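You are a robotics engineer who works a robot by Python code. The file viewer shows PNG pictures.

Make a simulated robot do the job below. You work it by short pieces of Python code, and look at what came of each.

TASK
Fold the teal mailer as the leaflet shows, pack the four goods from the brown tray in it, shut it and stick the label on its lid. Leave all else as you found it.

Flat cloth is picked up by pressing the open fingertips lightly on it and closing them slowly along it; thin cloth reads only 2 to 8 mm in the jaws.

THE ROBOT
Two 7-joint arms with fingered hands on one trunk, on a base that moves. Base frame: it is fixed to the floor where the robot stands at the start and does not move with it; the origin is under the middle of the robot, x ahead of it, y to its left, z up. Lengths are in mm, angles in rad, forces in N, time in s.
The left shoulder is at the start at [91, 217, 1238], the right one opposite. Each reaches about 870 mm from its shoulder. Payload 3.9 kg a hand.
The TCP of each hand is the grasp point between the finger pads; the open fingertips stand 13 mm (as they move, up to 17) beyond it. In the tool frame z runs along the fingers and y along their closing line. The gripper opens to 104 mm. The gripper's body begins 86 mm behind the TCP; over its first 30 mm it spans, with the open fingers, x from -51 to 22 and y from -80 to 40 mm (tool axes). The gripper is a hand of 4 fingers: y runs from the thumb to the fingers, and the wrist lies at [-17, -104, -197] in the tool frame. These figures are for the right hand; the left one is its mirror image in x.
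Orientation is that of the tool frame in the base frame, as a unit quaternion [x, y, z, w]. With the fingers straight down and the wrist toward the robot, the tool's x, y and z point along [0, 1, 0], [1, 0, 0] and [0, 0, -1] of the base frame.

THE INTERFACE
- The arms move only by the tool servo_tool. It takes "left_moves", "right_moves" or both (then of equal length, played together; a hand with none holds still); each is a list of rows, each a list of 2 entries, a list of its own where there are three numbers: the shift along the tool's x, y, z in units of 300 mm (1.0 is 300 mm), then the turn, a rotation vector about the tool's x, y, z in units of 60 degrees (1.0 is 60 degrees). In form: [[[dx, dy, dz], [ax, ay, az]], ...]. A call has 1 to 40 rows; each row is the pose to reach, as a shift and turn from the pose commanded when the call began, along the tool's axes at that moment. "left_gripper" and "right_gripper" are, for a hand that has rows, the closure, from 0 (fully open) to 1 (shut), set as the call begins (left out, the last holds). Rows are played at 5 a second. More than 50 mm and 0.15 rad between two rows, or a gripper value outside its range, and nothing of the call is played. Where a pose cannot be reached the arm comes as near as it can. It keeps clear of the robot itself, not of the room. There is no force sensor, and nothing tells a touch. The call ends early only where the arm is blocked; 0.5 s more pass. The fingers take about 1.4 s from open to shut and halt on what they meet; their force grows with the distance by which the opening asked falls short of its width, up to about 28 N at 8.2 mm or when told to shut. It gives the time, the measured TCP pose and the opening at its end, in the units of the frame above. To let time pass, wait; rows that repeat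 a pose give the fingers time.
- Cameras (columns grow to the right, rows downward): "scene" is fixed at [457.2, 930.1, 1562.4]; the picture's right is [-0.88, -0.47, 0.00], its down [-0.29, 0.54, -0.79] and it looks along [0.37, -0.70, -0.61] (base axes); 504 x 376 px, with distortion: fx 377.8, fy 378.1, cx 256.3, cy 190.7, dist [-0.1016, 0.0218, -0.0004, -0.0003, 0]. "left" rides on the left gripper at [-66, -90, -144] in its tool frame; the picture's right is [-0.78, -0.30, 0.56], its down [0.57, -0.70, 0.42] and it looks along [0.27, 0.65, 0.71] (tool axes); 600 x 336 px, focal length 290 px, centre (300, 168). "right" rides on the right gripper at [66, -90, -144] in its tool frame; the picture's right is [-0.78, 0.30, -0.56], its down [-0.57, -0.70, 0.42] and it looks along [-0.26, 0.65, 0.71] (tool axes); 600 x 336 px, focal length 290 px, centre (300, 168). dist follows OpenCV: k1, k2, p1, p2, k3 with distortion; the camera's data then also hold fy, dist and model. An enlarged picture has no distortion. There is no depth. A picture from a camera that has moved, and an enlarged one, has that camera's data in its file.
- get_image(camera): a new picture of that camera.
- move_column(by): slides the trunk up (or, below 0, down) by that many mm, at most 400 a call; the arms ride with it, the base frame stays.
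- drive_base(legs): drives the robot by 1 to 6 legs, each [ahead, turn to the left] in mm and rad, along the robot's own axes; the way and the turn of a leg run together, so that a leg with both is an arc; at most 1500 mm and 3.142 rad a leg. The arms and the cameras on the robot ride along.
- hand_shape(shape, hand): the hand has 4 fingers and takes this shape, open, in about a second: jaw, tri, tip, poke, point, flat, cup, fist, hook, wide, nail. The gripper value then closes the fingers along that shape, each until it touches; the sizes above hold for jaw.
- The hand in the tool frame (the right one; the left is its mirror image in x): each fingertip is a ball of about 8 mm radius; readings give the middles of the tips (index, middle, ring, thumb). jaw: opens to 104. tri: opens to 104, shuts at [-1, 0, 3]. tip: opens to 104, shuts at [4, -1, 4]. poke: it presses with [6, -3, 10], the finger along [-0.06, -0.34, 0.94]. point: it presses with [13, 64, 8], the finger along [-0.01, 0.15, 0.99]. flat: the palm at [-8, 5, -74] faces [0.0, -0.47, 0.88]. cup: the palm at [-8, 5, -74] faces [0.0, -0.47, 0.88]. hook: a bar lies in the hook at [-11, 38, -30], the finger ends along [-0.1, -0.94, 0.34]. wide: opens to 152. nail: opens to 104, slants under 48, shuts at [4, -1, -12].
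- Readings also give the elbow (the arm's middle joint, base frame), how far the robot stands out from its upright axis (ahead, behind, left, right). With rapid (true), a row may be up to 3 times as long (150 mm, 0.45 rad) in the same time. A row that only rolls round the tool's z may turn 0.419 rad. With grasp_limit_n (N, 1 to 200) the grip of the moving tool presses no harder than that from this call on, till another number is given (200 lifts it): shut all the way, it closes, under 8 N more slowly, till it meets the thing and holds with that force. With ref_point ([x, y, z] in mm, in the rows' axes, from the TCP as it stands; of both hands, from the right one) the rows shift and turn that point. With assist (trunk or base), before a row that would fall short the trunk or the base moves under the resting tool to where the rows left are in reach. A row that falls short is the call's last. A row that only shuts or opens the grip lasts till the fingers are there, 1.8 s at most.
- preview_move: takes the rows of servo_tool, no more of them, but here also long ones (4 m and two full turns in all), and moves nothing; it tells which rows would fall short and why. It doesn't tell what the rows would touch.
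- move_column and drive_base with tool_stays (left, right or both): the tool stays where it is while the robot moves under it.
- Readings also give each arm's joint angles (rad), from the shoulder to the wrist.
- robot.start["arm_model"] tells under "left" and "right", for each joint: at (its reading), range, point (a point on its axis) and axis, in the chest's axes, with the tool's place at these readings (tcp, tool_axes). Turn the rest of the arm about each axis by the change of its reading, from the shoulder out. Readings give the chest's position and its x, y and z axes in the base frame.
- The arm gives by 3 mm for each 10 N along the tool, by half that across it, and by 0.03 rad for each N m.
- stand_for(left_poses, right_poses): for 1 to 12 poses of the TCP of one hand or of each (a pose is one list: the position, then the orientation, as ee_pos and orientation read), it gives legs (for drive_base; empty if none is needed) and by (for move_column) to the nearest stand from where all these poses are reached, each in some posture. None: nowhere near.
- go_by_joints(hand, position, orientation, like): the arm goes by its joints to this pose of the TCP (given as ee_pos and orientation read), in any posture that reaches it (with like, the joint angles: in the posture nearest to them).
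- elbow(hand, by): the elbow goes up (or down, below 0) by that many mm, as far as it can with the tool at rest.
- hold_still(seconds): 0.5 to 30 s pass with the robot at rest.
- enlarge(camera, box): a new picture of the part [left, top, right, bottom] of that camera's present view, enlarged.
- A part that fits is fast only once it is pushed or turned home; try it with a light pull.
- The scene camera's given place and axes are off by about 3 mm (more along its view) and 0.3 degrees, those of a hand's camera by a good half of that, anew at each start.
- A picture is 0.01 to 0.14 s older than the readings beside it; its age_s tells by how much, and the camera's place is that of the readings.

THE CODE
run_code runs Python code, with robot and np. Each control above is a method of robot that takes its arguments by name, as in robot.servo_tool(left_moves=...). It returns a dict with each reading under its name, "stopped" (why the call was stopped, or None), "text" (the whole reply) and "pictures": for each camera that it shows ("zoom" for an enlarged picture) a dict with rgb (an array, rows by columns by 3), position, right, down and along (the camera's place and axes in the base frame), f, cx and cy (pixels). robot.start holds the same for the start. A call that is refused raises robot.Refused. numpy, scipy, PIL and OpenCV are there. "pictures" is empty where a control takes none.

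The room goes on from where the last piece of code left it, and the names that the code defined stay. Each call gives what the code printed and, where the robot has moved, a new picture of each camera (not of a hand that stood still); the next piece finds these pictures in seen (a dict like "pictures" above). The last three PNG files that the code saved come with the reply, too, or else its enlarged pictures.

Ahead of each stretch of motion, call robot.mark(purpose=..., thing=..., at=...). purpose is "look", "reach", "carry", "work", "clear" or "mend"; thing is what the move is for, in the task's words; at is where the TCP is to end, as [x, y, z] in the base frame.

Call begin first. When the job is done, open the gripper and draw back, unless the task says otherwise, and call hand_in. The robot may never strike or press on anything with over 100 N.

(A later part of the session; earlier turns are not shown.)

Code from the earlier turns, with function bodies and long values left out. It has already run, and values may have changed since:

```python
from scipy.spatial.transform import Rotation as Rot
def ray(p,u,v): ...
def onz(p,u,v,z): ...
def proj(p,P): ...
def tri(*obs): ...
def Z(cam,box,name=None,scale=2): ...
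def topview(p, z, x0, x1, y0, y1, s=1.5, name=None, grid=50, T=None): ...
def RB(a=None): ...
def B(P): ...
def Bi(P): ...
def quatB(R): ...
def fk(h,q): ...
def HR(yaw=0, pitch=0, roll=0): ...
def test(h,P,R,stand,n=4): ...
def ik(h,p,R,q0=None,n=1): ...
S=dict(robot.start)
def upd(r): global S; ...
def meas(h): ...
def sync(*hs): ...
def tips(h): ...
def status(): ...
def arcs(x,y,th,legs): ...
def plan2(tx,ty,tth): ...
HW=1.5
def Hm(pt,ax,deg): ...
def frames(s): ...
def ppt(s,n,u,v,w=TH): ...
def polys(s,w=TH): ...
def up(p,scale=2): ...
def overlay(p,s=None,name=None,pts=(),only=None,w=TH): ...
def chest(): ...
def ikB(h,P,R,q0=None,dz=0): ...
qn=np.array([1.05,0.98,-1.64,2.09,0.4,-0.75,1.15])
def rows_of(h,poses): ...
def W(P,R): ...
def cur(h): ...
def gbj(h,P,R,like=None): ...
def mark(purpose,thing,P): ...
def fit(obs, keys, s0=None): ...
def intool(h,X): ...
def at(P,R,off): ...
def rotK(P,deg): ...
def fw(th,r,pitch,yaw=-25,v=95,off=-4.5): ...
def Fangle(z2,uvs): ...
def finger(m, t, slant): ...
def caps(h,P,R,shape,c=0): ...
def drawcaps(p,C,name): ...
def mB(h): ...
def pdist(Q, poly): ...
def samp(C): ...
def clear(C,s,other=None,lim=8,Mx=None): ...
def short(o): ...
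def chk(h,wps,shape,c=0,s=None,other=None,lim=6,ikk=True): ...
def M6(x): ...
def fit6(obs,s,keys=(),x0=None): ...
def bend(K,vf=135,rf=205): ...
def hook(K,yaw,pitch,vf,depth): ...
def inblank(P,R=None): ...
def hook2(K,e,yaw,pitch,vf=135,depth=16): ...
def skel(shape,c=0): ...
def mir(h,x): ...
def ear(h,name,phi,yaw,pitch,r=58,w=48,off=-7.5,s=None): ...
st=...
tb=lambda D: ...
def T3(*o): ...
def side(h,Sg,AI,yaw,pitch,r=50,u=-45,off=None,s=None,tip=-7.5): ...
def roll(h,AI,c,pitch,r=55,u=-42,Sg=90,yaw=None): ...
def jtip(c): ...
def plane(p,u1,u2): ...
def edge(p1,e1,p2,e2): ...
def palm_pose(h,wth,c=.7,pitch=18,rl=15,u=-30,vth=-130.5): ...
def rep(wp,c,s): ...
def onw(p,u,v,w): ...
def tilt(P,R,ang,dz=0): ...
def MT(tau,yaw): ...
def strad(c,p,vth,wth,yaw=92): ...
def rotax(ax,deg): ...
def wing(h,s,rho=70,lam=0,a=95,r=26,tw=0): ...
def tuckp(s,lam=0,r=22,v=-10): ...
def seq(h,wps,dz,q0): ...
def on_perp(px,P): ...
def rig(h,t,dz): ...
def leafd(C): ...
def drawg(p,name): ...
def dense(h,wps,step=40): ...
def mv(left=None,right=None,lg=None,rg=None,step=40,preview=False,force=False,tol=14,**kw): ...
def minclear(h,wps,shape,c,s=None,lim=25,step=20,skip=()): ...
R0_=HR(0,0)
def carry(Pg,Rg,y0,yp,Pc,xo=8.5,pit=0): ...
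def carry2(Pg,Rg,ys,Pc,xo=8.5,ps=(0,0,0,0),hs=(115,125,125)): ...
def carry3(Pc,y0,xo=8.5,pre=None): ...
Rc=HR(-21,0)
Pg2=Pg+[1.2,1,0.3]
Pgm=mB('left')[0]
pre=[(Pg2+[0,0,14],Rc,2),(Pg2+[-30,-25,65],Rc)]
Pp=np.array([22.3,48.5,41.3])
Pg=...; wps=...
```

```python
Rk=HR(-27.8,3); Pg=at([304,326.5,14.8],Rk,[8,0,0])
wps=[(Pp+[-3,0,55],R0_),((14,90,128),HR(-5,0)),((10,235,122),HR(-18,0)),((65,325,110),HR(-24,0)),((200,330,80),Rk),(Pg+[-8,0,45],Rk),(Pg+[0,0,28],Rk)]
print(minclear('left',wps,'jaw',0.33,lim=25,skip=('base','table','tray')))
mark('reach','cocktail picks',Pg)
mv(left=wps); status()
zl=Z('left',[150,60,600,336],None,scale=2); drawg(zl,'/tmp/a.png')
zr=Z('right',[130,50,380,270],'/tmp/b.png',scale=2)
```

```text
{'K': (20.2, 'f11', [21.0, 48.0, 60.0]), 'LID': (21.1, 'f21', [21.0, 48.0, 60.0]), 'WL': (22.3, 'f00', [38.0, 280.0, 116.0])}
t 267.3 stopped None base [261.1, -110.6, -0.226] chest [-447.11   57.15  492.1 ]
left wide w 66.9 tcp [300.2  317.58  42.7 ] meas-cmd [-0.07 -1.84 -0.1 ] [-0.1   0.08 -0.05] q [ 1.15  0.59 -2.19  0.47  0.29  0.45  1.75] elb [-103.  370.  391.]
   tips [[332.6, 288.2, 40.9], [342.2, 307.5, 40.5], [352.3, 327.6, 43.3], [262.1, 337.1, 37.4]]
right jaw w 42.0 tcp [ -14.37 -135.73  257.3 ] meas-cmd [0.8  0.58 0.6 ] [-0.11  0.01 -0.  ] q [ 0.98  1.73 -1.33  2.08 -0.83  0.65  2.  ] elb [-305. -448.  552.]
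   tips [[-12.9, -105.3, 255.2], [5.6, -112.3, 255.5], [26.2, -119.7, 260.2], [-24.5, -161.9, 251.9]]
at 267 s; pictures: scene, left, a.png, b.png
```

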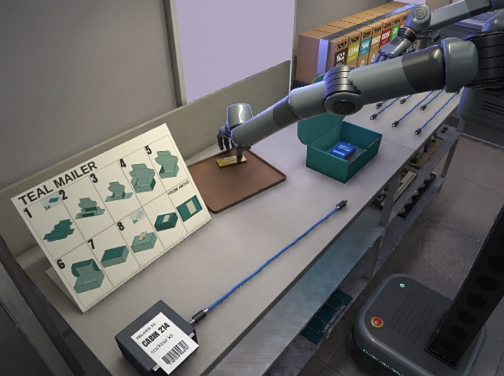

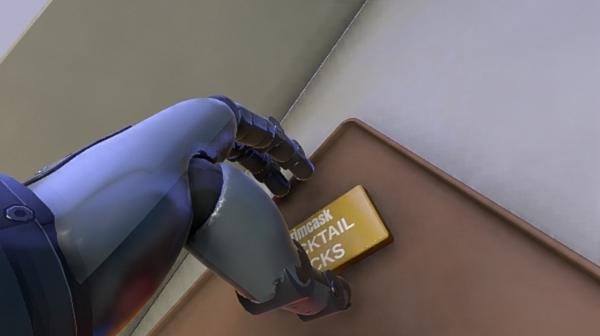

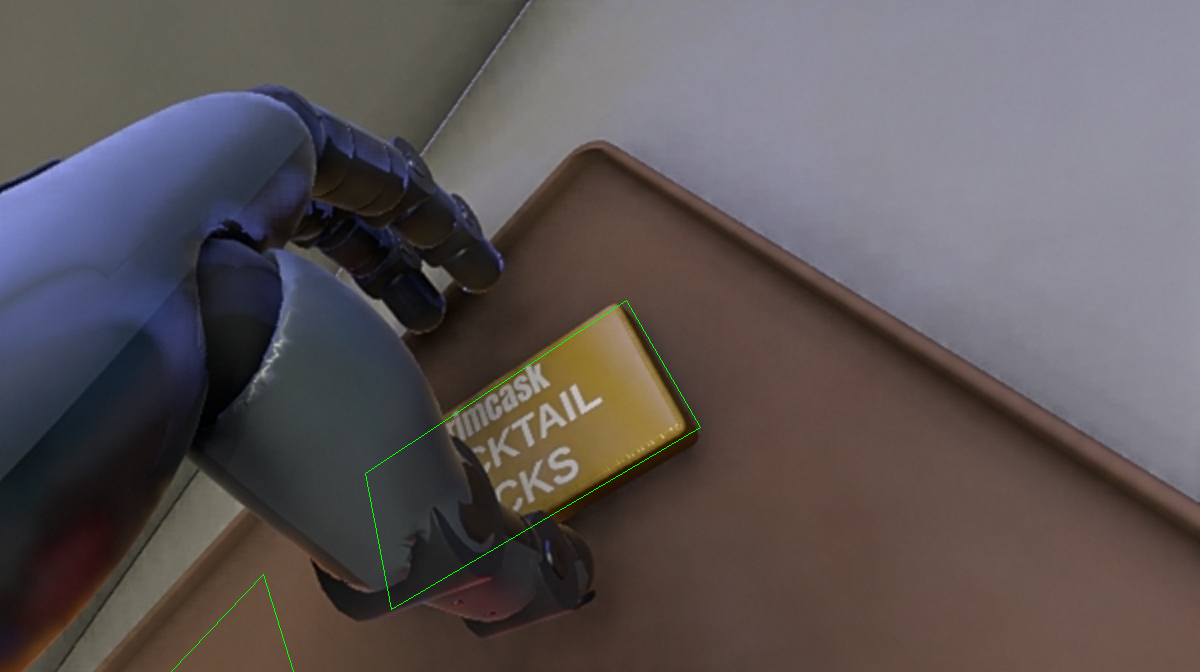

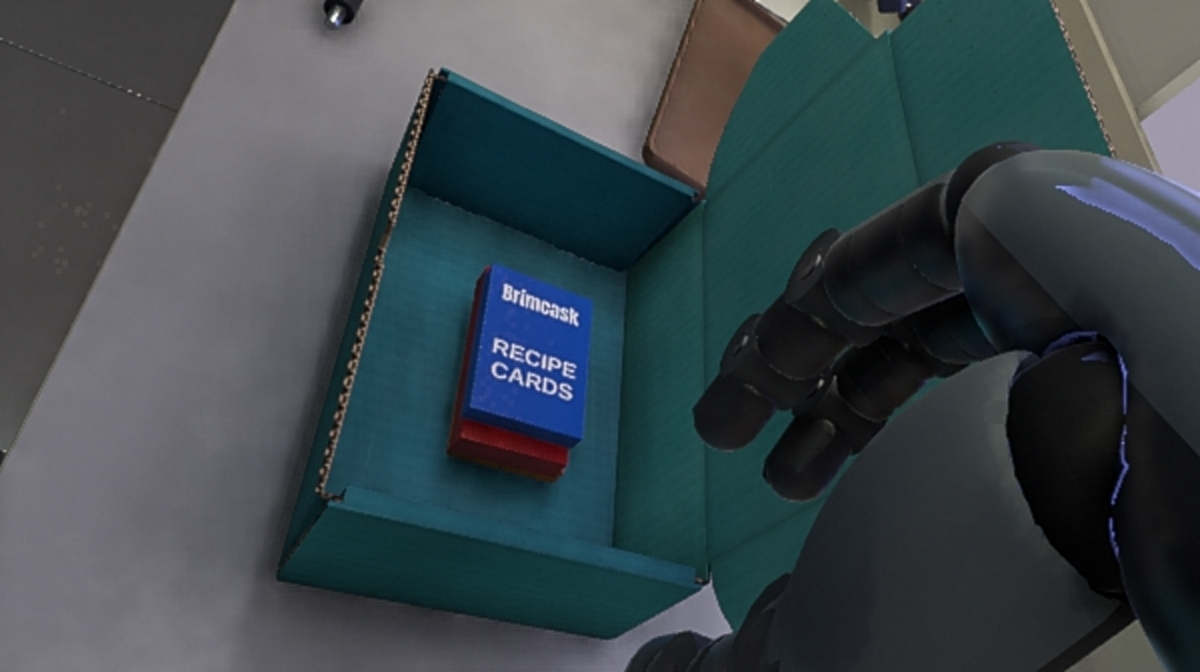

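```python
Rk=HR(-27.8,2); Pg2=Pg+[1,2,0.2]
mv(left=[(Pg2+[0,0,8],Rk,1),(Pg2,Rk,1)],lg=0.58); print(mB('left')[0],S['left_grip_width'],tips('left').round(1).tolist())
mv(left=[(Pg2,Rk,1)],lg=0.88,grasp_limit_n=12); print(mB('left')[0],S['left_grip_width'],tips('left').round(1).tolist())
Pgm=mB('left')[0]; print(np.degrees(Rot.from_matrix(mB('left')[1]@Rk.T).as_rotvec()))
R2=HR(0,2); Pp=np.array([23,48,Pgm[2]-4+39.6])
wps=[(Pg2+[-2,0,14],Rk,2),(Pg2+[-50,3,60],Rk),((170,330,100),Rk),((55,325,120),HR(-24,2)),((10,230,125),HR(-15,2)),((14,105,130),HR(-4,2)),(Pp+[-4,6,60],R2),(Pp+[0,0,18],R2)]
print(minclear('left',wps,'jaw',0.6,lim=25,skip=('base','table','tray')))
mv(left=wps+[(Pp,R2)],preview=True)
```

```text
2 rows left hand would fall short: row 1, 2 (row 1: joint 3 at its end (1 is at the shoulder); short by 5.0 mm and 0.0 rad; the last pose is in reach with the trunk moved by -150.0 mm; with assist the robot looks for a place from which the rows are in reach)
Traceback (most recent call last):
  File "code196", line 2, in <module>
    mv(left=[(Pg2+[0,0,8],Rk,1),(Pg2,Rk,1)],lg=0.58); print(mB('left')[0],S['left_grip_width'],tips('left').round(1).tolist())
    ~~^^^^^^^^^^^^^^^^^^^^^^^^^^^^^^^^^^^^^^^^^^^^^^
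  File "code180", line 20, in mv
    if not ok and not force: raise RuntimeError('preview: '+t[:300])
                             ^^^^^^^^^^^^^^^^^^^^^^^^^^^^^^^^^^^^^^^
RuntimeError: preview: left hand would fall short: row 1, 2 (row 1: joint 3 at its end (1 is at the shoulder); short by 5.0 mm and 0.0 rad; the last pose is in reach with the trunk moved by -150.0 mm; with assist the robot looks for a place from which the rows are in reach)
left fingertips at the last pose, as now bent (b
at 267 s; pictures: scene
```

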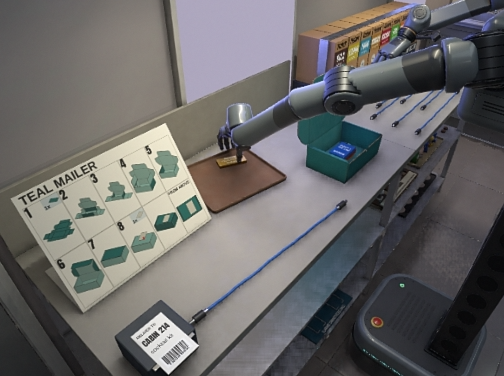

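```python
c0=cur('left'); upd(robot.move_column(by=-20)); sync(); print(mB('left')[0])
Pg2=np.array([301.2,319.8,15.0])
mv(left=[(Pg2,Rk,2)],lg=0.58); print(mB('left')[0],S['left_grip_width'],tips('left').round(1).tolist())
mv(left=[(Pg2,Rk,1)],lg=0.88,grasp_limit_n=12); print(mB('left')[0],S['left_grip_width'],tips('left').round(1).tolist())
Pgm=mB('left')[0]; print(np.degrees(Rot.from_matrix(mB('left')[1]@Rk.T).as_rotvec()))
R2=HR(0,2); Pp=np.array([23,48,Pgm[2]-4+39.6])
wps=[(Pg2+[-2,0,14],Rk,2),(Pg2+[-50,3,60],Rk),((170,330,100),Rk),((55,325,120),HR(-24,2)),((10,230,125),HR(-15,2)),((14,105,130),HR(-4,2)),(Pp+[-4,6,60],R2),(Pp+[0,0,18],R2)]
print(minclear('left',wps,'jaw',0.6,lim=25,skip=('base','table','tray')))
mv(left=wps+[(Pp,R2)],preview=True)
```

```text
[299.01 316.92  24.4 ]
[301.37 319.27  15.5 ] 63.6 [[332.0, 292.9, 13.1], [342.4, 309.7, 13.4], [352.2, 329.9, 16.7], [266.5, 338.1, 10.2]]
[302.78 320.8   15.7 ] 37.8 [[321.2, 300.2, 13.2], [331.2, 318.2, 12.2], [339.5, 337.7, 16.6], [275.2, 334.9, 11.8]]
[ 0.32 -0.27  0.11]
{'LID': (24.9, 'f20', [23.0, 48.0, 69.0])}
22 rows every row is in reach
at 271 s; pictures: scene, right, left
```

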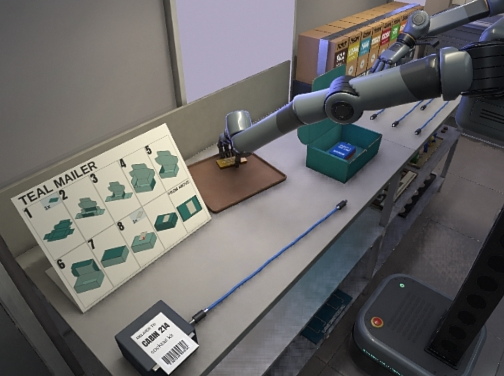

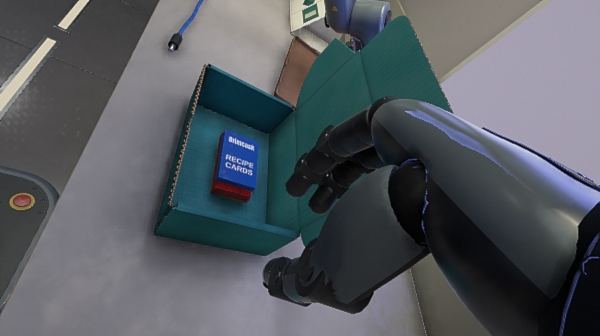

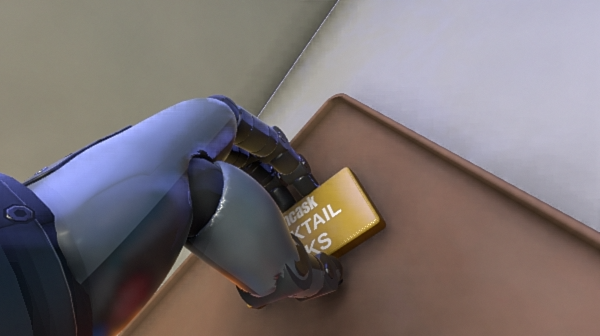

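```python
mark('carry','cocktail picks',Pp)
mv(left=wps[:2]); print(S['left_grip_width'],tips('left').round(1).tolist())
zl=Z('left',[200,120,440,300],'/tmp/a.png',scale=2)
zs=Z('scene',[190,120,270,180],'/tmp/b.png',scale=2)
```

```text
37.5 [[270.1, 304.2, 71.2], [280.1, 322.2, 70.2], [288.1, 342.1, 72.9], [224.2, 339.1, 69.7]]
at 273 s; pictures: scene, left, a.png, b.png
```

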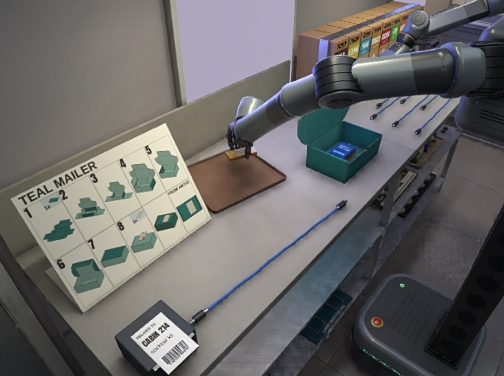

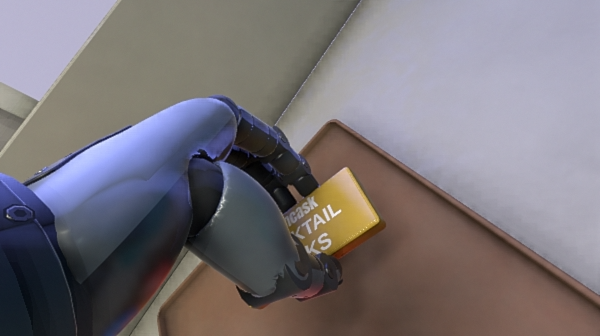

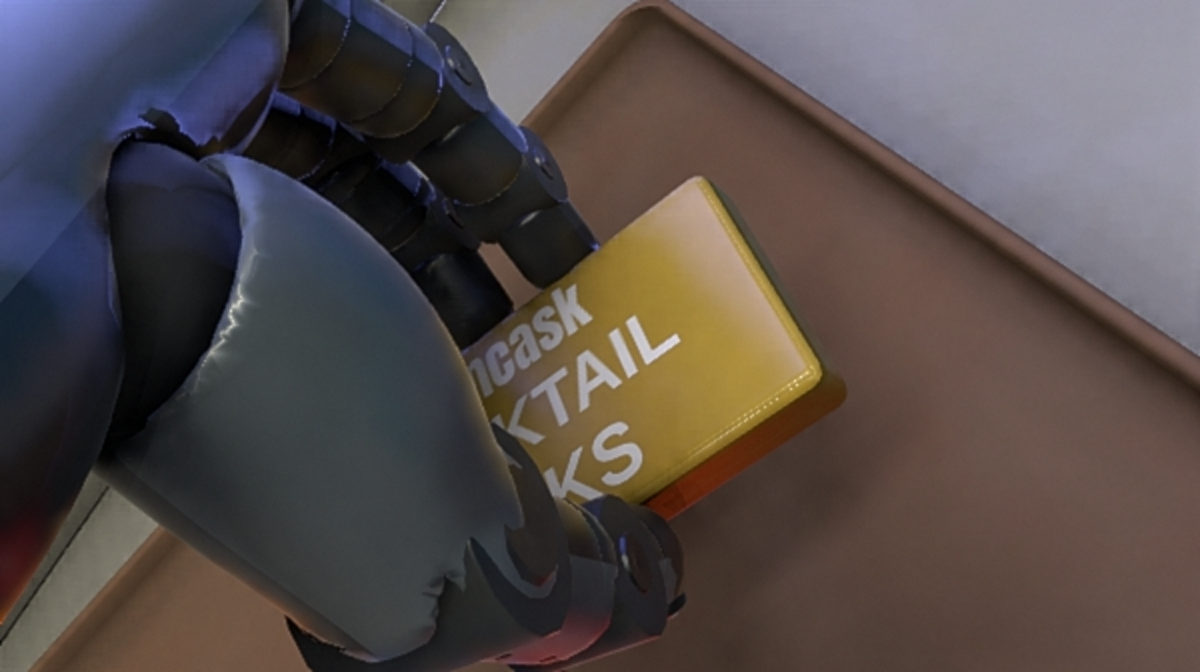

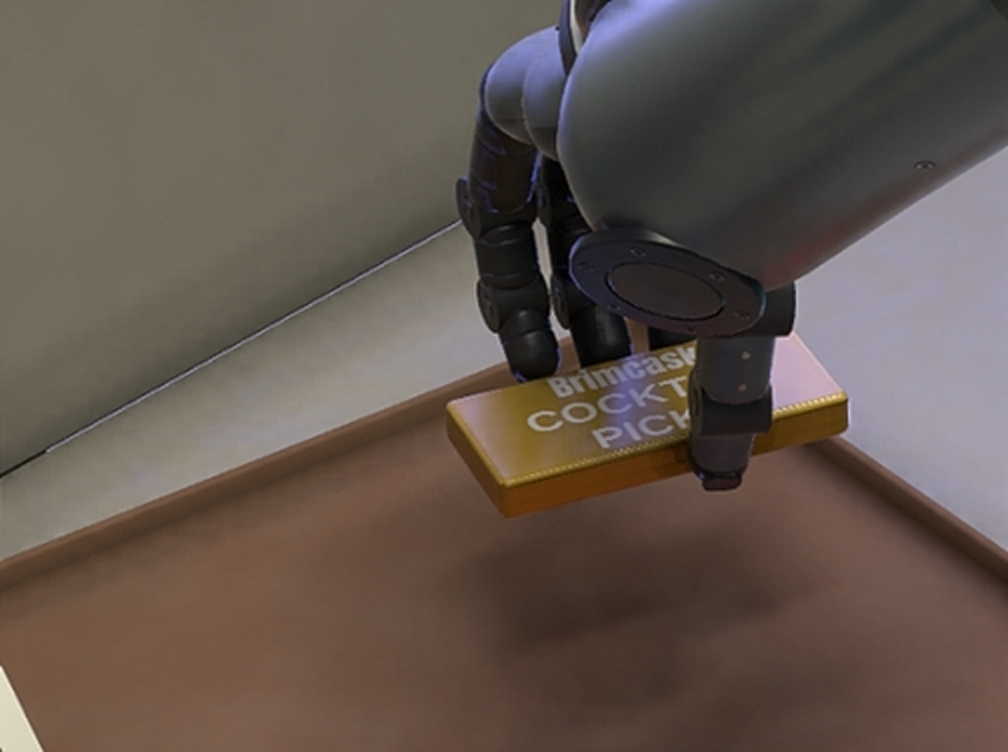

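```python
mv(left=wps[2:]); status()
zr=Z('right',[130,50,380,270],'/tmp/b.png',scale=2)
```

```text
t 277.5 stopped None base [261.1, -110.6, -0.226] chest [-448.65   57.64  470.8 ]
left wide w 37.4 tcp [24.2  49.78 66.9 ] meas-cmd [ 1.2   1.78 -2.4 ] [ 0.06 -0.11  0.08] q [ 1.41  0.64 -2.04  2.03  0.39 -1.22  2.22] elb [-79. 357. 453.]
   tips [[49.4, 40.6, 63.0], [49.2, 60.7, 63.3], [48.3, 82.0, 65.9], [-6.8, 49.4, 63.0]]
right jaw w 42.0 tcp [ -14.56 -134.85  238.  ] meas-cmd [-0.08  1.82  0.5 ] [0.01 0.11 0.11] q [ 1.01  1.73 -1.37  2.08 -0.81  0.64  1.99] elb [-307. -447.  534.]
   tips [[-13.1, -104.4, 236.0], [5.4, -111.4, 236.2], [26.0, -118.8, 240.9], [-24.7, -161.0, 232.5]]
at 277 s; pictures: scene, left, b.png
```

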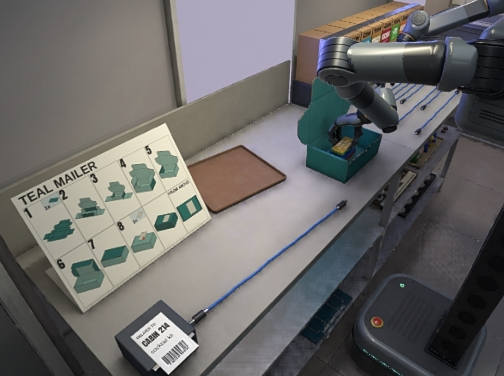

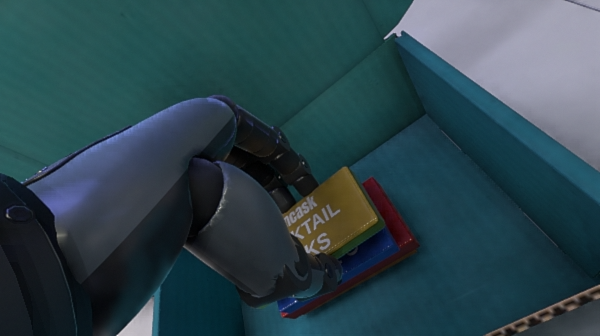

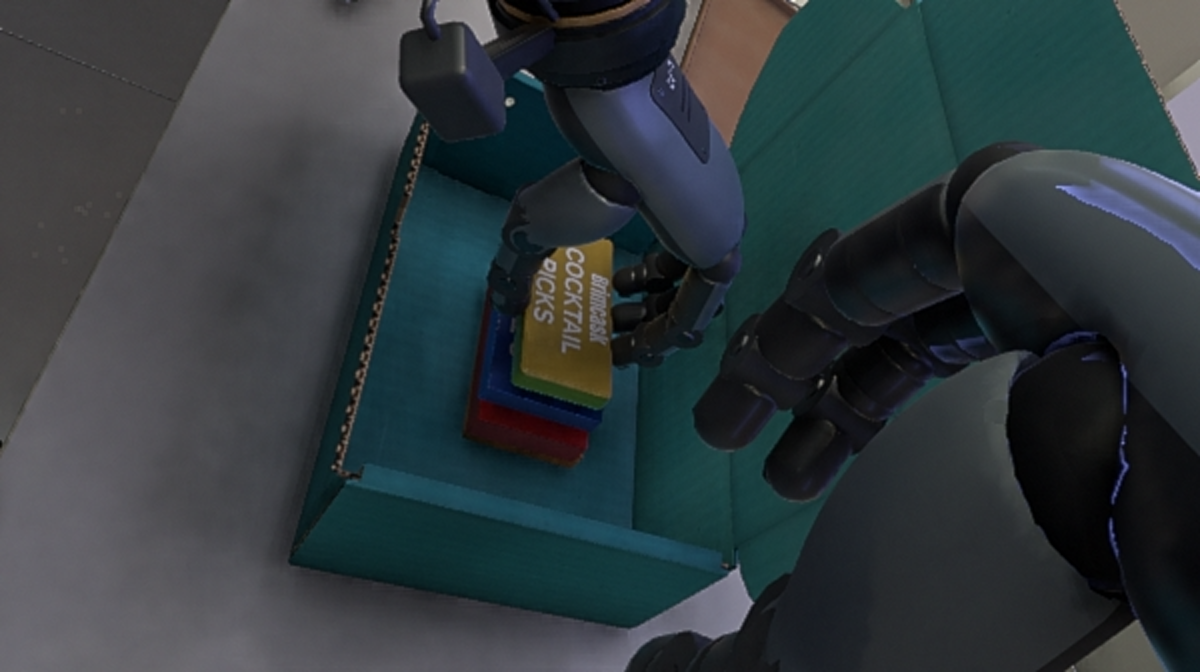

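```python
Pp=np.array([24,46,53.2])
mv(left=[(Pp+[0,0,5],R2,1),(Pp,R2,1)]); print(mB('left')[0])
mark('clear','cocktail picks',Pp+[0,0,30])
mv(left=[(Pp,R2,1)],lg=0.62); print(S['left_grip_width'],mB('left')[0])
Z('scene',[52,235,132,300],'/tmp/a.png',scale=2)
Z('scene',[125,185,209,260],'/tmp/b.png',scale=2)
zr=Z('right',[130,50,380,270],'/tmp/c.png',scale=2)
```

```text
[26.86 46.46 55.3 ]
61.8 [26.77 47.36 50.9 ]
at 280 s; pictures: scene, left, a.png, b.png, c.png
```

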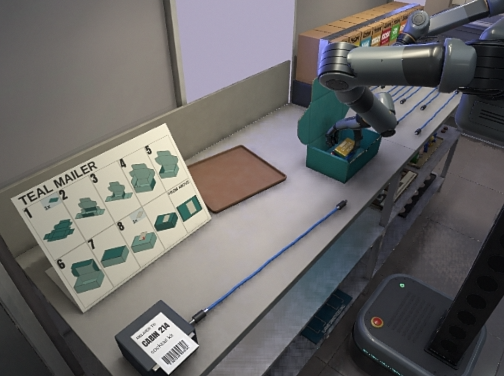

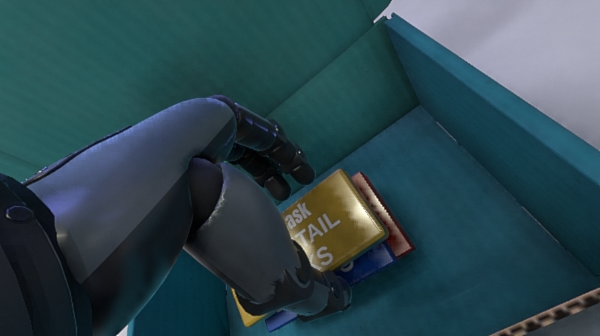

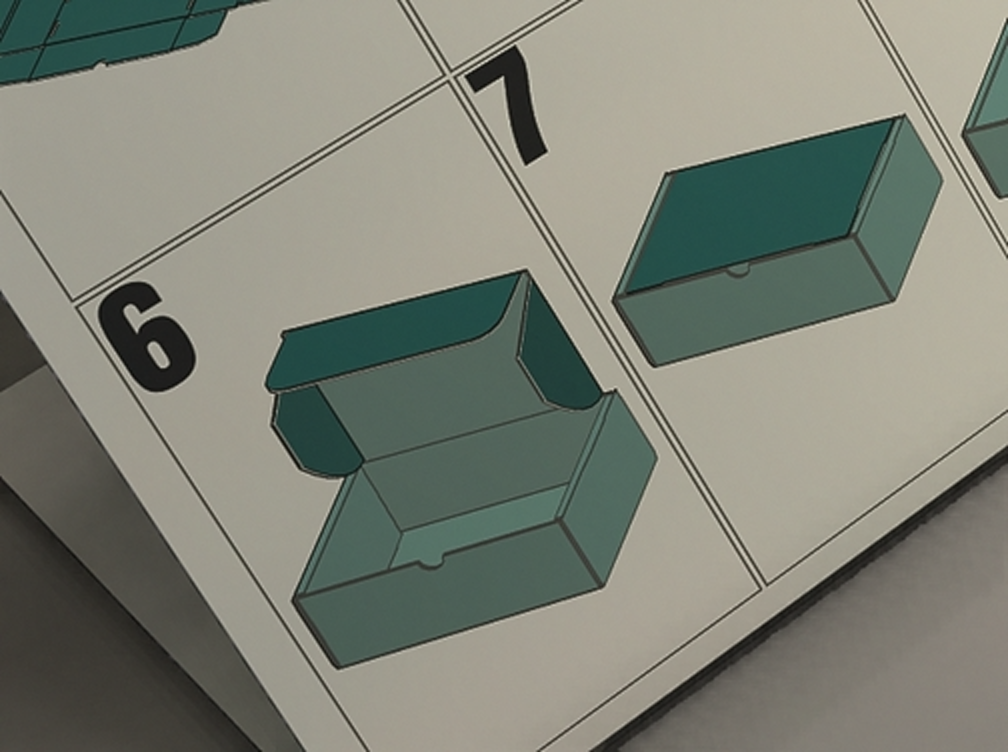

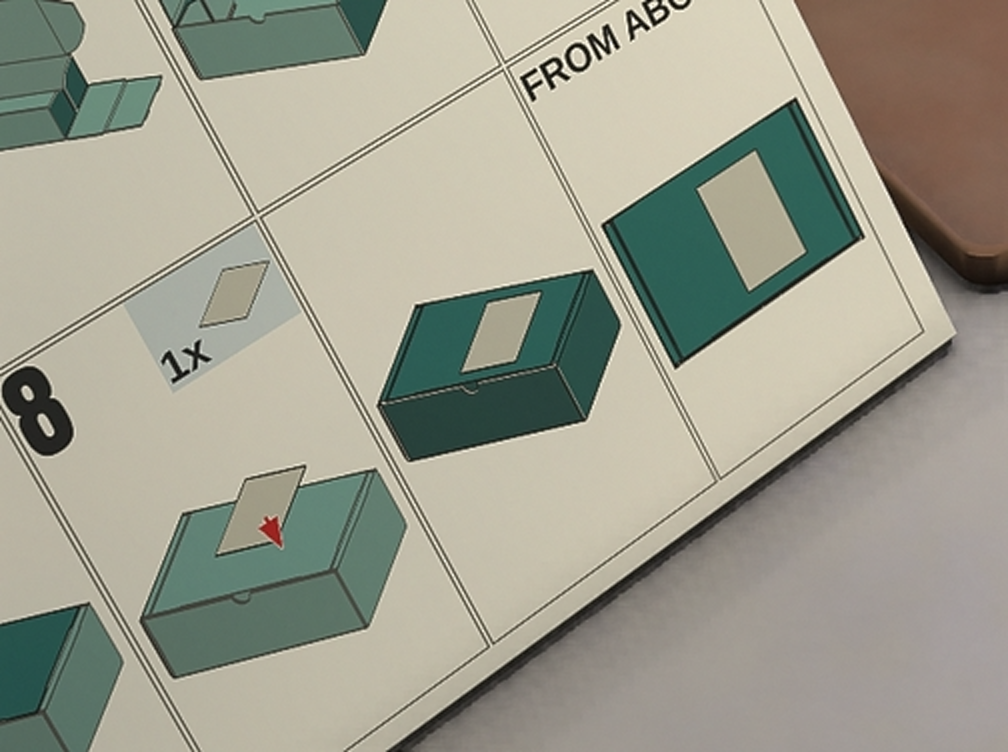

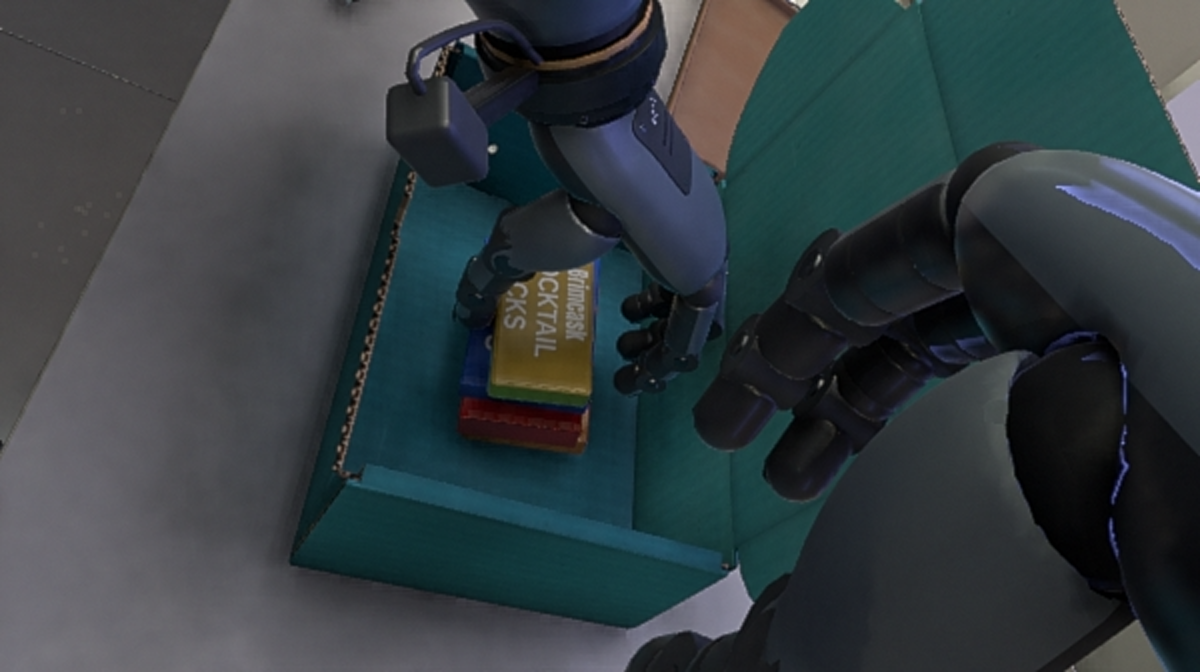

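```python
print(Bi(S['chest position']))
def SS(**k):
    s=dict(st); s.update(k); return s
def wseq(h,rho,Tr,a=95,r=28,dz=0,L0=0,L1=50,verbose=True):
    q=qn; out=[]
    for (Wd,L,lam) in [(0,L0,15),(30,L0,8),(60,L0,0),(98,L0,-8),(98,(L0+L1)/2,-8),(98,L1,-8)]:
        s=SS(WL=Wd,WR=Wd,LID=L,T=Tr,K=86.5+3.5*(L>20))
        P,R=wing(h,s,rho,lam,a,r)
        e,q,el,wr=ikB(h,P,R,q,dz)
        cl=clear(caps(h,P,R,'jaw',0.9),s,None,10)
        me='WL' if h=='left' else 'WR'
        cl={k:v for k,v in cl.items() if not(k[1]==me and k[0][0] in 'ft')}
        print('  ',Wd,L,P.round(),'ik',e,np.round(q,1).tolist(),'wr',wr,short(cl))
for h in('left','right'):
    for rho in(55,40):
        print(h,rho); wseq(h,rho,55,dz=30)
```

```text
[-447.71   57.53  472.3 ]
left 55
   0 0 [103. 191. 177.] ik 0.0 [1.2, 0.9, -1.9, 1.0, -0.2, 1.5, -0.3] wr [173. 364. 300.] f22|LID:2.4 f12|LID:9.5
   30 0 [ 90. 188. 178.] ik 0.0 [1.1, 1.2, -1.8, 1.5, -0.1, 0.9, -0.1] wr [ 87. 371. 305.] f22|LID:4.9
   60 0 [ 79. 177. 179.] ik 0.0 [1.0, 1.4, -1.6, 1.9, 0.1, 0.4, -0.1] wr [  9. 344. 310.] f22|LID:6.8
   98 0 [ 76. 159. 179.] ik 0.0 [0.5, 1.3, -1.2, 2.1, -0.2, -0.3, 0.2] wr [-67. 264. 314.] f22|LID:1.3 f12|LID:9.2
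   98 25.0 [ 27. 160. 157.] ik 0.0 [0.4, 1.2, -1.4, 2.0, -1.6, -0.6, 1.1] wr [-163.  264.  208.] f22|LID:1.3 f12|LID:9.2
   98 50 [  2. 160. 122.] ik 0.0 [0.4, 1.0, -1.4, 1.6, -2.0, -1.1, 1.1] wr [-192.  264.   88.] cam|table:-8.6 cam|plugL:-6.2 cam|hoseL:-6.2 f00|F:-3.2 f22|LID:1.3 palm|F:2.2 stalk|table:8.2 f12|LID:9.2 stalk|plugL:9.3 stalk|hoseL:9.3
left 40
   0 0 [103. 191. 177.] ik 0.0 [1.4, 0.9, -2.0, 1.0, -0.2, 1.4, -0.1] wr [185. 328. 334.] f22|LID:-1.9 f12|LID:8.2 f21|LID:9.1
   30 0 [ 90. 188. 178.] ik 0.0 [1.3, 1.2, -2.0, 1.5, -0.2, 1.0, 0.2] wr [112. 341. 338.] f22|LID:1.1
   60 0 [ 79. 177. 179.] ik 0.0 [1.3, 1.3, -1.9, 1.8, -0.1, 0.5, 0.3] wr [ 43. 325. 343.] f22|LID:1.7 f20|T:6.5
   98 0 [ 76. 159. 179.] ik 0.0 [1.2, 1.3, -1.8, 2.1, -0.1, -0.2, 0.6] wr [-27. 264. 347.] palm|T:-10.4 f22|LID:-4.5 f20|T:-2.6 f21|LID:2.9 f12|LID:7.8
   98 25.0 [ 27. 160. 157.] ik 0.0 [0.9, 1.3, -1.8, 2.1, -1.2, -0.6, 1.1] wr [-143.  264.  255.] palm|T:-10.4 f22|LID:-4.5 f20|T:-2.6 f21|LID:2.9 f12|LID:7.8
   98 50 [  2. 160. 122.] ik 0.0 [0.7, 1.1, -1.9, 1.8, -1.6, -1.1, 1.1] wr [-194.  264.  139.] palm|T:-10.4 f22|LID:-4.5 f20|T:-2.6 f21|LID:2.9 f12|LID:7.8
right 55
   0 0 [103. -86. 177.] ik 0.0 [1.2, 0.9, -1.9, 1.0, -0.1, 1.5, -0.3] wr [ 172. -259.  300.] f22|LID:2.4 f12|LID:9.5
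   30 0 [ 89. -82. 178.] ik 0.0 [1.2, 1.2, -1.8, 1.5, -0.1, 1.0, -0.1] wr [  86. -265.  305.] f22|LID:4.9
   60 0 [ 79. -72. 179.] ik 0.0 [1.0, 1.4, -1.7, 1.9, 0.1, 0.4, -0.1] wr [   8. -238.  310.] f22|LID:6.8
   98 0 [ 75. -54. 179.] ik 0.0 [0.6, 1.2, -1.2, 2.1, -0.2, -0.3, 0.2] wr [ -68. -158.  314.] f22|LID:1.3 f12|LID:9.2
   98 25.0 [ 27. -54. 157.] ik 0.0 [0.4, 1.2, -1.3, 1.9, -1.6, -0.6, 1.1] wr [-164. -158.  208.] f22|LID:1.3 f12|LID:9.2
   98 50 [  2. -54. 122.] ik 0.0 [0.4, 1.0, -1.4, 1.6, -2.0, -1.1, 1.1] wr [-193. -158.   88.] cam|table:-8.6 f00|F:-3.2 f22|LID:1.3 palm|F:2.2 stalk|table:8.2 f12|LID:9.2
right 40
   0 0 [103. -86. 177.] ik 0.0 [1.4, 0.9, -2.0, 1.0, -0.2, 1.5, -0.1] wr [ 184. -222.  334.] f22|LID:-1.9 f12|LID:8.2 f21|LID:9.1 wrist2|rack:9.6
   30 0 [ 89. -82. 178.] ik 0.0 [1.4, 1.1, -2.0, 1.4, -0.2, 1.0, 0.2] wr [ 111. -236.  338.] f22|LID:1.1
   60 0 [ 79. -72. 179.] ik 0.0 [1.3, 1.3, -2.0, 1.8, -0.1, 0.5, 0.3] wr [  42. -219.  343.] f22|LID:1.7 f20|T:6.5
   98 0 [ 75. -54. 179.] ik 0.0 [1.2, 1.3, -1.9, 2.1, -0.1, -0.2, 0.6] wr [ -28. -158.  347.] palm|T:-10.4 f22|LID:-4.5 f20|T:-2.6 f21|LID:2.9 f12|LID:7.8
   98 25.0 [ 27. -54. 157.] ik 0.0 [0.9, 1.3, -1.8, 2.1, -1.2, -0.6, 1.1] wr [-144. -158.  255.] palm|T:-10.4 f22|LID:-4.5 f20|T:-2.6 f21|LID:2.9 f12|LID:7.8
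   98 50 [  2. -54. 122.] ik 0.0 [0.7, 1.1, -1.9, 1.8, -1.6, -1.1, 1.1] wr [-195. -158.  139.] palm|T:-10.4 f22|LID:-4.5 f20|T:-2.6 f21|LID:2.9 f12|LID:7.8
at 280 s; pictures: none, as the robot has not moved
```

```python
def tuckq(s,lam=0,r=22,v=-10,sig=0):
    M=frames(s)['T']; z=-M[:3,0]; y=-M[:3,2]; R=np.c_[np.cross(y,z),y,z]
    R=rotax(M[:3,2],sig)@R
    return ppt(s,'T',306+r,v,HW),rotax(M[:3,1],-lam)@R
Rh=HR(-90,0); Ph=np.array([-20,171.3,68])
cl_=caps('left',Ph,Rh,'jaw',0.92)
print(short(clear(caps('left',Ph,Rh,'jaw',0.62),st,None,12)))
for sig,v in((0,-40),(-20,-50),(20,-50),(-30,-55)):
  print('sig',sig)
  q=S['right_joint angles']
  for T,lam in((0,8),(25,13),(50,13),(70,13),(85,13),(95,13)):
    s=SS(T=T); P,R=tuckq(s,lam,24,v,sig); e,q,el,wr=ikB('right',P,R,q)
    cl={k:d for k,d in clear(caps('right',P,R,'jaw',0.95),s,cl_,15).items() if not(k[1]=='T' and k[0][0] in 'ft')}
    print('  ',T,P.round(),e,np.round(q,1).tolist(),'el',el,'wr',wr,short(cl))
```

```text
sig 0
   0 [107.  13. 255.] 0.0 [1.9, 1.0, -2.1, 2.2, 0.8, -1.0, 2.0] el [-128. -288.  613.] wr [-13.  -4. 442.] t2|LID:12.5
   25 [ 97.  13. 253.] 0.0 [1.8, 0.9, -2.2, 2.3, 0.1, -1.4, 2.4] el [-106. -279.  567.] wr [-101.   -4.  355.] t2|LID:11.5
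   50 [ 88.  13. 247.] 0.0 [1.6, 0.6, -2.3, 2.1, -0.3, -1.9, 2.5] el [ -80. -237.  506.] wr [-134.   -4.  256.] t2|LID:11.5
   70 [ 84.  13. 240.] 0.0 [1.2, 0.6, -2.1, 1.8, -0.8, -2.0, 2.3] el [-104. -263.  396.] wr [-128.   -4.  172.] t2|LID:11.2
   85 [ 82.  13. 234.] 0.0 [1.0, 0.6, -1.9, 1.5, -1.2, -2.0, 2.3] el [-131. -262.  338.] wr [-105.   -4.  114.] wrist2|F:-1.8 wrist|F:7.6 t2|LID:9.5 cam|F:13.0
   95 [ 82.  13. 230.] 0.0 [0.9, 0.5, -1.8, 1.3, -1.4, -2.0, 2.3] el [-150. -251.  305.] wr [-82.  -4.  79.] wrist2|F:-36.0 wrist|F:-31.6 cam|F:-2.6 flange|F:-0.0 t2|LID:7.7 wrist2|IR:9.5 wrist2|AR:9.6 stalk|F:9.9 wrist2|FR:10.0 wrist2|SR:14.2
sig -20
   0 [107.   3. 255.] 0.0 [1.5, 1.2, -1.7, 2.2, 0.5, -0.8, 1.9] el [-168. -375.  529.] wr [-12. -80. 424.] f22|LID:10.5 f12|LID:12.5 t2|LID:12.7 palm|T:13.5
   25 [ 97.   3. 253.] 0.0 [1.2, 1.2, -1.8, 2.2, -0.4, -1.0, 2.3] el [-180. -389.  466.] wr [-91. -80. 341.] f22|LID:11.7 t2|LID:11.7 f12|LID:13.6 palm|T:13.6
   50 [ 88.   3. 247.] 0.0 [1.1, 1.1, -1.8, 2.0, -1.0, -1.3, 2.5] el [-170. -372.  420.] wr [-119.  -80.  247.] f22|LID:11.7 t2|LID:11.7 f12|LID:13.6 palm|T:13.6
   70 [ 84.   3. 240.] 0.0 [1.0, 0.9, -1.9, 1.8, -1.3, -1.6, 2.5] el [-158. -343.  383.] wr [-111.  -80.  169.] t2|LID:11.4 f22|LID:11.7 f12|LID:13.6 palm|T:13.6
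   85 [ 82.   3. 234.] 0.0 [1.0, 0.8, -1.9, 1.5, -1.4, -1.7, 2.6] el [-150. -315.  356.] wr [-88. -80. 115.] wrist2|F:-10.1 wrist2|SR:-10.0 wrist2|FR:-8.1 wrist2|AR:-7.5 wrist2|IR:-5.6 wrist|F:-0.1 wrist|SR:-0.0 wrist|FR:1.9 wrist|AR:2.5 wrist|IR:4.4 t2|LID:9.7 f22|LID:11.7 f12|LID:13.6 palm|T:13.6
   95 [ 82.   3. 230.] 0.0 [0.9, 0.7, -1.9, 1.3, -1.5, -1.8, 2.6] el [-146. -293.  339.] wr [-65. -80.  83.] wrist2|SR:-41.1 wrist2|AR:-39.6 wrist2|F:-38.0 wrist2|FR:-37.6 wrist2|IR:-33.7 wrist|SR:-31.7 wrist|AR:-31.2 wrist|F:-28.0 wrist|FR:-27.6 wrist|IR:-25.6 cam|F:-17.7 stalk|F:-1.9 flange|AR:0.2 flange|IR:0.3 flange|SR:0.4 flange|FR:3.7 t2|LID:7.8 flange|F:10.5 f22|LID:11.7 f12|LID:13.6 palm|T:13.6
sig 20
   0 [107.   3. 255.] 0.0 [1.5, 0.8, -1.6, 2.1, 0.8, -1.6, 1.6] el [ -96. -278.  513.] wr [-12.  54. 436.] t2|LID:12.7 f02|LID:13.5 palm|T:13.9
   25 [ 97.   3. 253.] 0.0 [1.5, 0.7, -1.9, 2.2, 0.2, -1.8, 1.9] el [ -90. -266.  486.] wr [-97.  55. 350.] t2|LID:11.7 palm|T:14.0 f02|LID:14.6
   50 [ 88.   3. 247.] 0.0 [1.1, 0.6, -1.8, 1.9, -0.5, -2.0, 1.9] el [-116. -269.  372.] wr [-129.   55.  253.] t2|LID:11.7 palm|T:14.0 f02|LID:14.6
   70 [ 84.   3. 240.] 0.0 [0.9, 0.5, -1.7, 1.6, -1.0, -2.0, 1.9] el [-149. -258.  310.] wr [-122.   55.  171.] cam|HAND:-0.9 t2|LID:11.4 stalk|HAND:13.8 palm|T:14.0 f02|LID:14.6
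   85 [ 82.   3. 234.] 0.0 [0.7, 0.4, -1.6, 1.3, -1.3, -2.0, 2.0] el [-173. -239.  274.] wr [-99.  55. 114.] cam|HAND:-20.5 wrist2|F:-6.1 stalk|HAND:-3.1 wrist|F:3.9 t2|LID:9.7 palm|T:14.0 f02|LID:14.6
   95 [ 82.   3. 230.] 0.0 [0.6, 0.3, -1.5, 1.1, -1.5, -2.0, 2.1] el [-192. -218.  252.] wr [-76.  55.  80.] wrist2|F:-42.0 wrist|F:-35.0 cam|HAND:-16.0 stalk|HAND:-3.1 flange|F:2.2 t2|LID:7.8 palm|T:14.0 f02|LID:14.6
sig -30
   0 [107.  -2. 255.] 0.0 [1.4, 1.3, -1.8, 2.2, 0.4, -0.6, 2.1] el [-187. -392.  527.] wr [ -10. -115.  407.] f22|LID:7.5 f12|LID:11.4 t2|LID:12.9 palm|T:13.2
   25 [ 97.  -2. 253.] 0.0 [1.1, 1.3, -1.7, 2.2, -0.7, -0.8, 2.6] el [-204. -406.  463.] wr [ -81. -115.  326.] f22|LID:9.1 t2|LID:11.9 f12|LID:12.6 palm|T:13.1
   50 [ 88.  -2. 247.] 0.0 [1.0, 1.1, -1.7, 2.0, -1.2, -1.1, 2.7] el [-193. -391.  421.] wr [-104. -115.  238.] f22|LID:9.1 t2|LID:11.9 f12|LID:12.6 palm|T:13.1
   70 [ 84.  -2. 240.] 0.0 [0.9, 1.0, -1.8, 1.7, -1.5, -1.4, 2.8] el [-178. -365.  384.] wr [ -94. -115.  166.] f22|LID:9.1 t2|LID:11.6 f12|LID:12.6 palm|T:13.1
   85 [ 82.  -2. 234.] 0.0 [0.9, 0.9, -1.8, 1.5, -1.6, -1.6, 2.8] el [-167. -338.  357.] wr [ -71. -115.  117.] wrist2|SR:5.1 wrist2|AR:5.8 wrist2|F:7.9 f22|LID:9.1 wrist2|FR:9.4 t2|LID:9.9 wrist2|IR:11.0 f12|LID:12.6 palm|T:13.1
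   95 [ 82.  -2. 230.] 0.0 [0.9, 0.8, -1.8, 1.3, -1.7, -1.7, 2.8] el [-161. -317.  340.] wr [ -48. -115.   88.] cam|F:-17.4 wrist2|SR:-6.4 wrist2|AR:-6.4 wrist2|FR:-2.5 stalk|F:-0.8 wrist2|F:-0.2 wrist2|IR:0.0 wrist|SR:0.5 wrist|AR:0.5 wrist|FR:5.2 wrist|IR:6.3 t2|LID:8.1 f22|LID:9.1 wrist|F:9.3 flange|SR:10.7 flange|AR:10.7 f12|LID:12.6 palm|T:13.1 flange|IR:14.0
at 280 s; pictures: none, as the robot has not moved
```

```python
pr=Z('right',[100,0,500,300],None,scale=2); overlay(pr,st,'/tmp/a.png',only=('F','K','LID','T','WL','WR','SL','SR'))
ps=Z('scene',[280,60,410,195],None,scale=2); overlay(ps,st,'/tmp/b.png',only=('F','K','LID','T','WL','WR','SL','SR'))
sig=-15
P1,R1=tuckq(SS(T=0),8,24,-45,sig)
Lw=[(cur('left')[0]+[-3,0,50],R2),((5,90,122),HR(-35,0)),((-15,150,120),HR(-75,0)),(Ph+[0,0,45],Rh),(Ph,Rh,2)]
Rw=[((10,-110,285),HR(45,5)),((60,-50,335),HR(20,10,8)),(P1+[0,0,78],R1)]
print(P1,np.round(R1,2))
print(minclear('left',Lw,'jaw',0.42,lim=20,skip=('base','table')))
print(minclear('right',Rw+[(P1,R1)],'jaw',0.6,lim=20))
mv(left=Lw,right=Rw,preview=True)
```

```text
[107.17   7.78 254.57] [[-0.02  1.    0.08]
 [ 0.97 -0.    0.26]
 [ 0.26  0.08 -0.96]]
{}
{'T': (10.7, 'f20', [107.0, 8.0, 255.0])}
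17 rows right hand would fall short: row 9, 10, 11, 12, 13, 14, 15, 16, 17 (row 9: joint 5, 7 at its end (1 is at the shoulder); short by 13.0 mm and 0.052 rad; another posture of the arm reaches the last pose; with assist the robot looks for a place from which the rows are in reach)
at 280 s; pictures: scene, a.png, b.png
```

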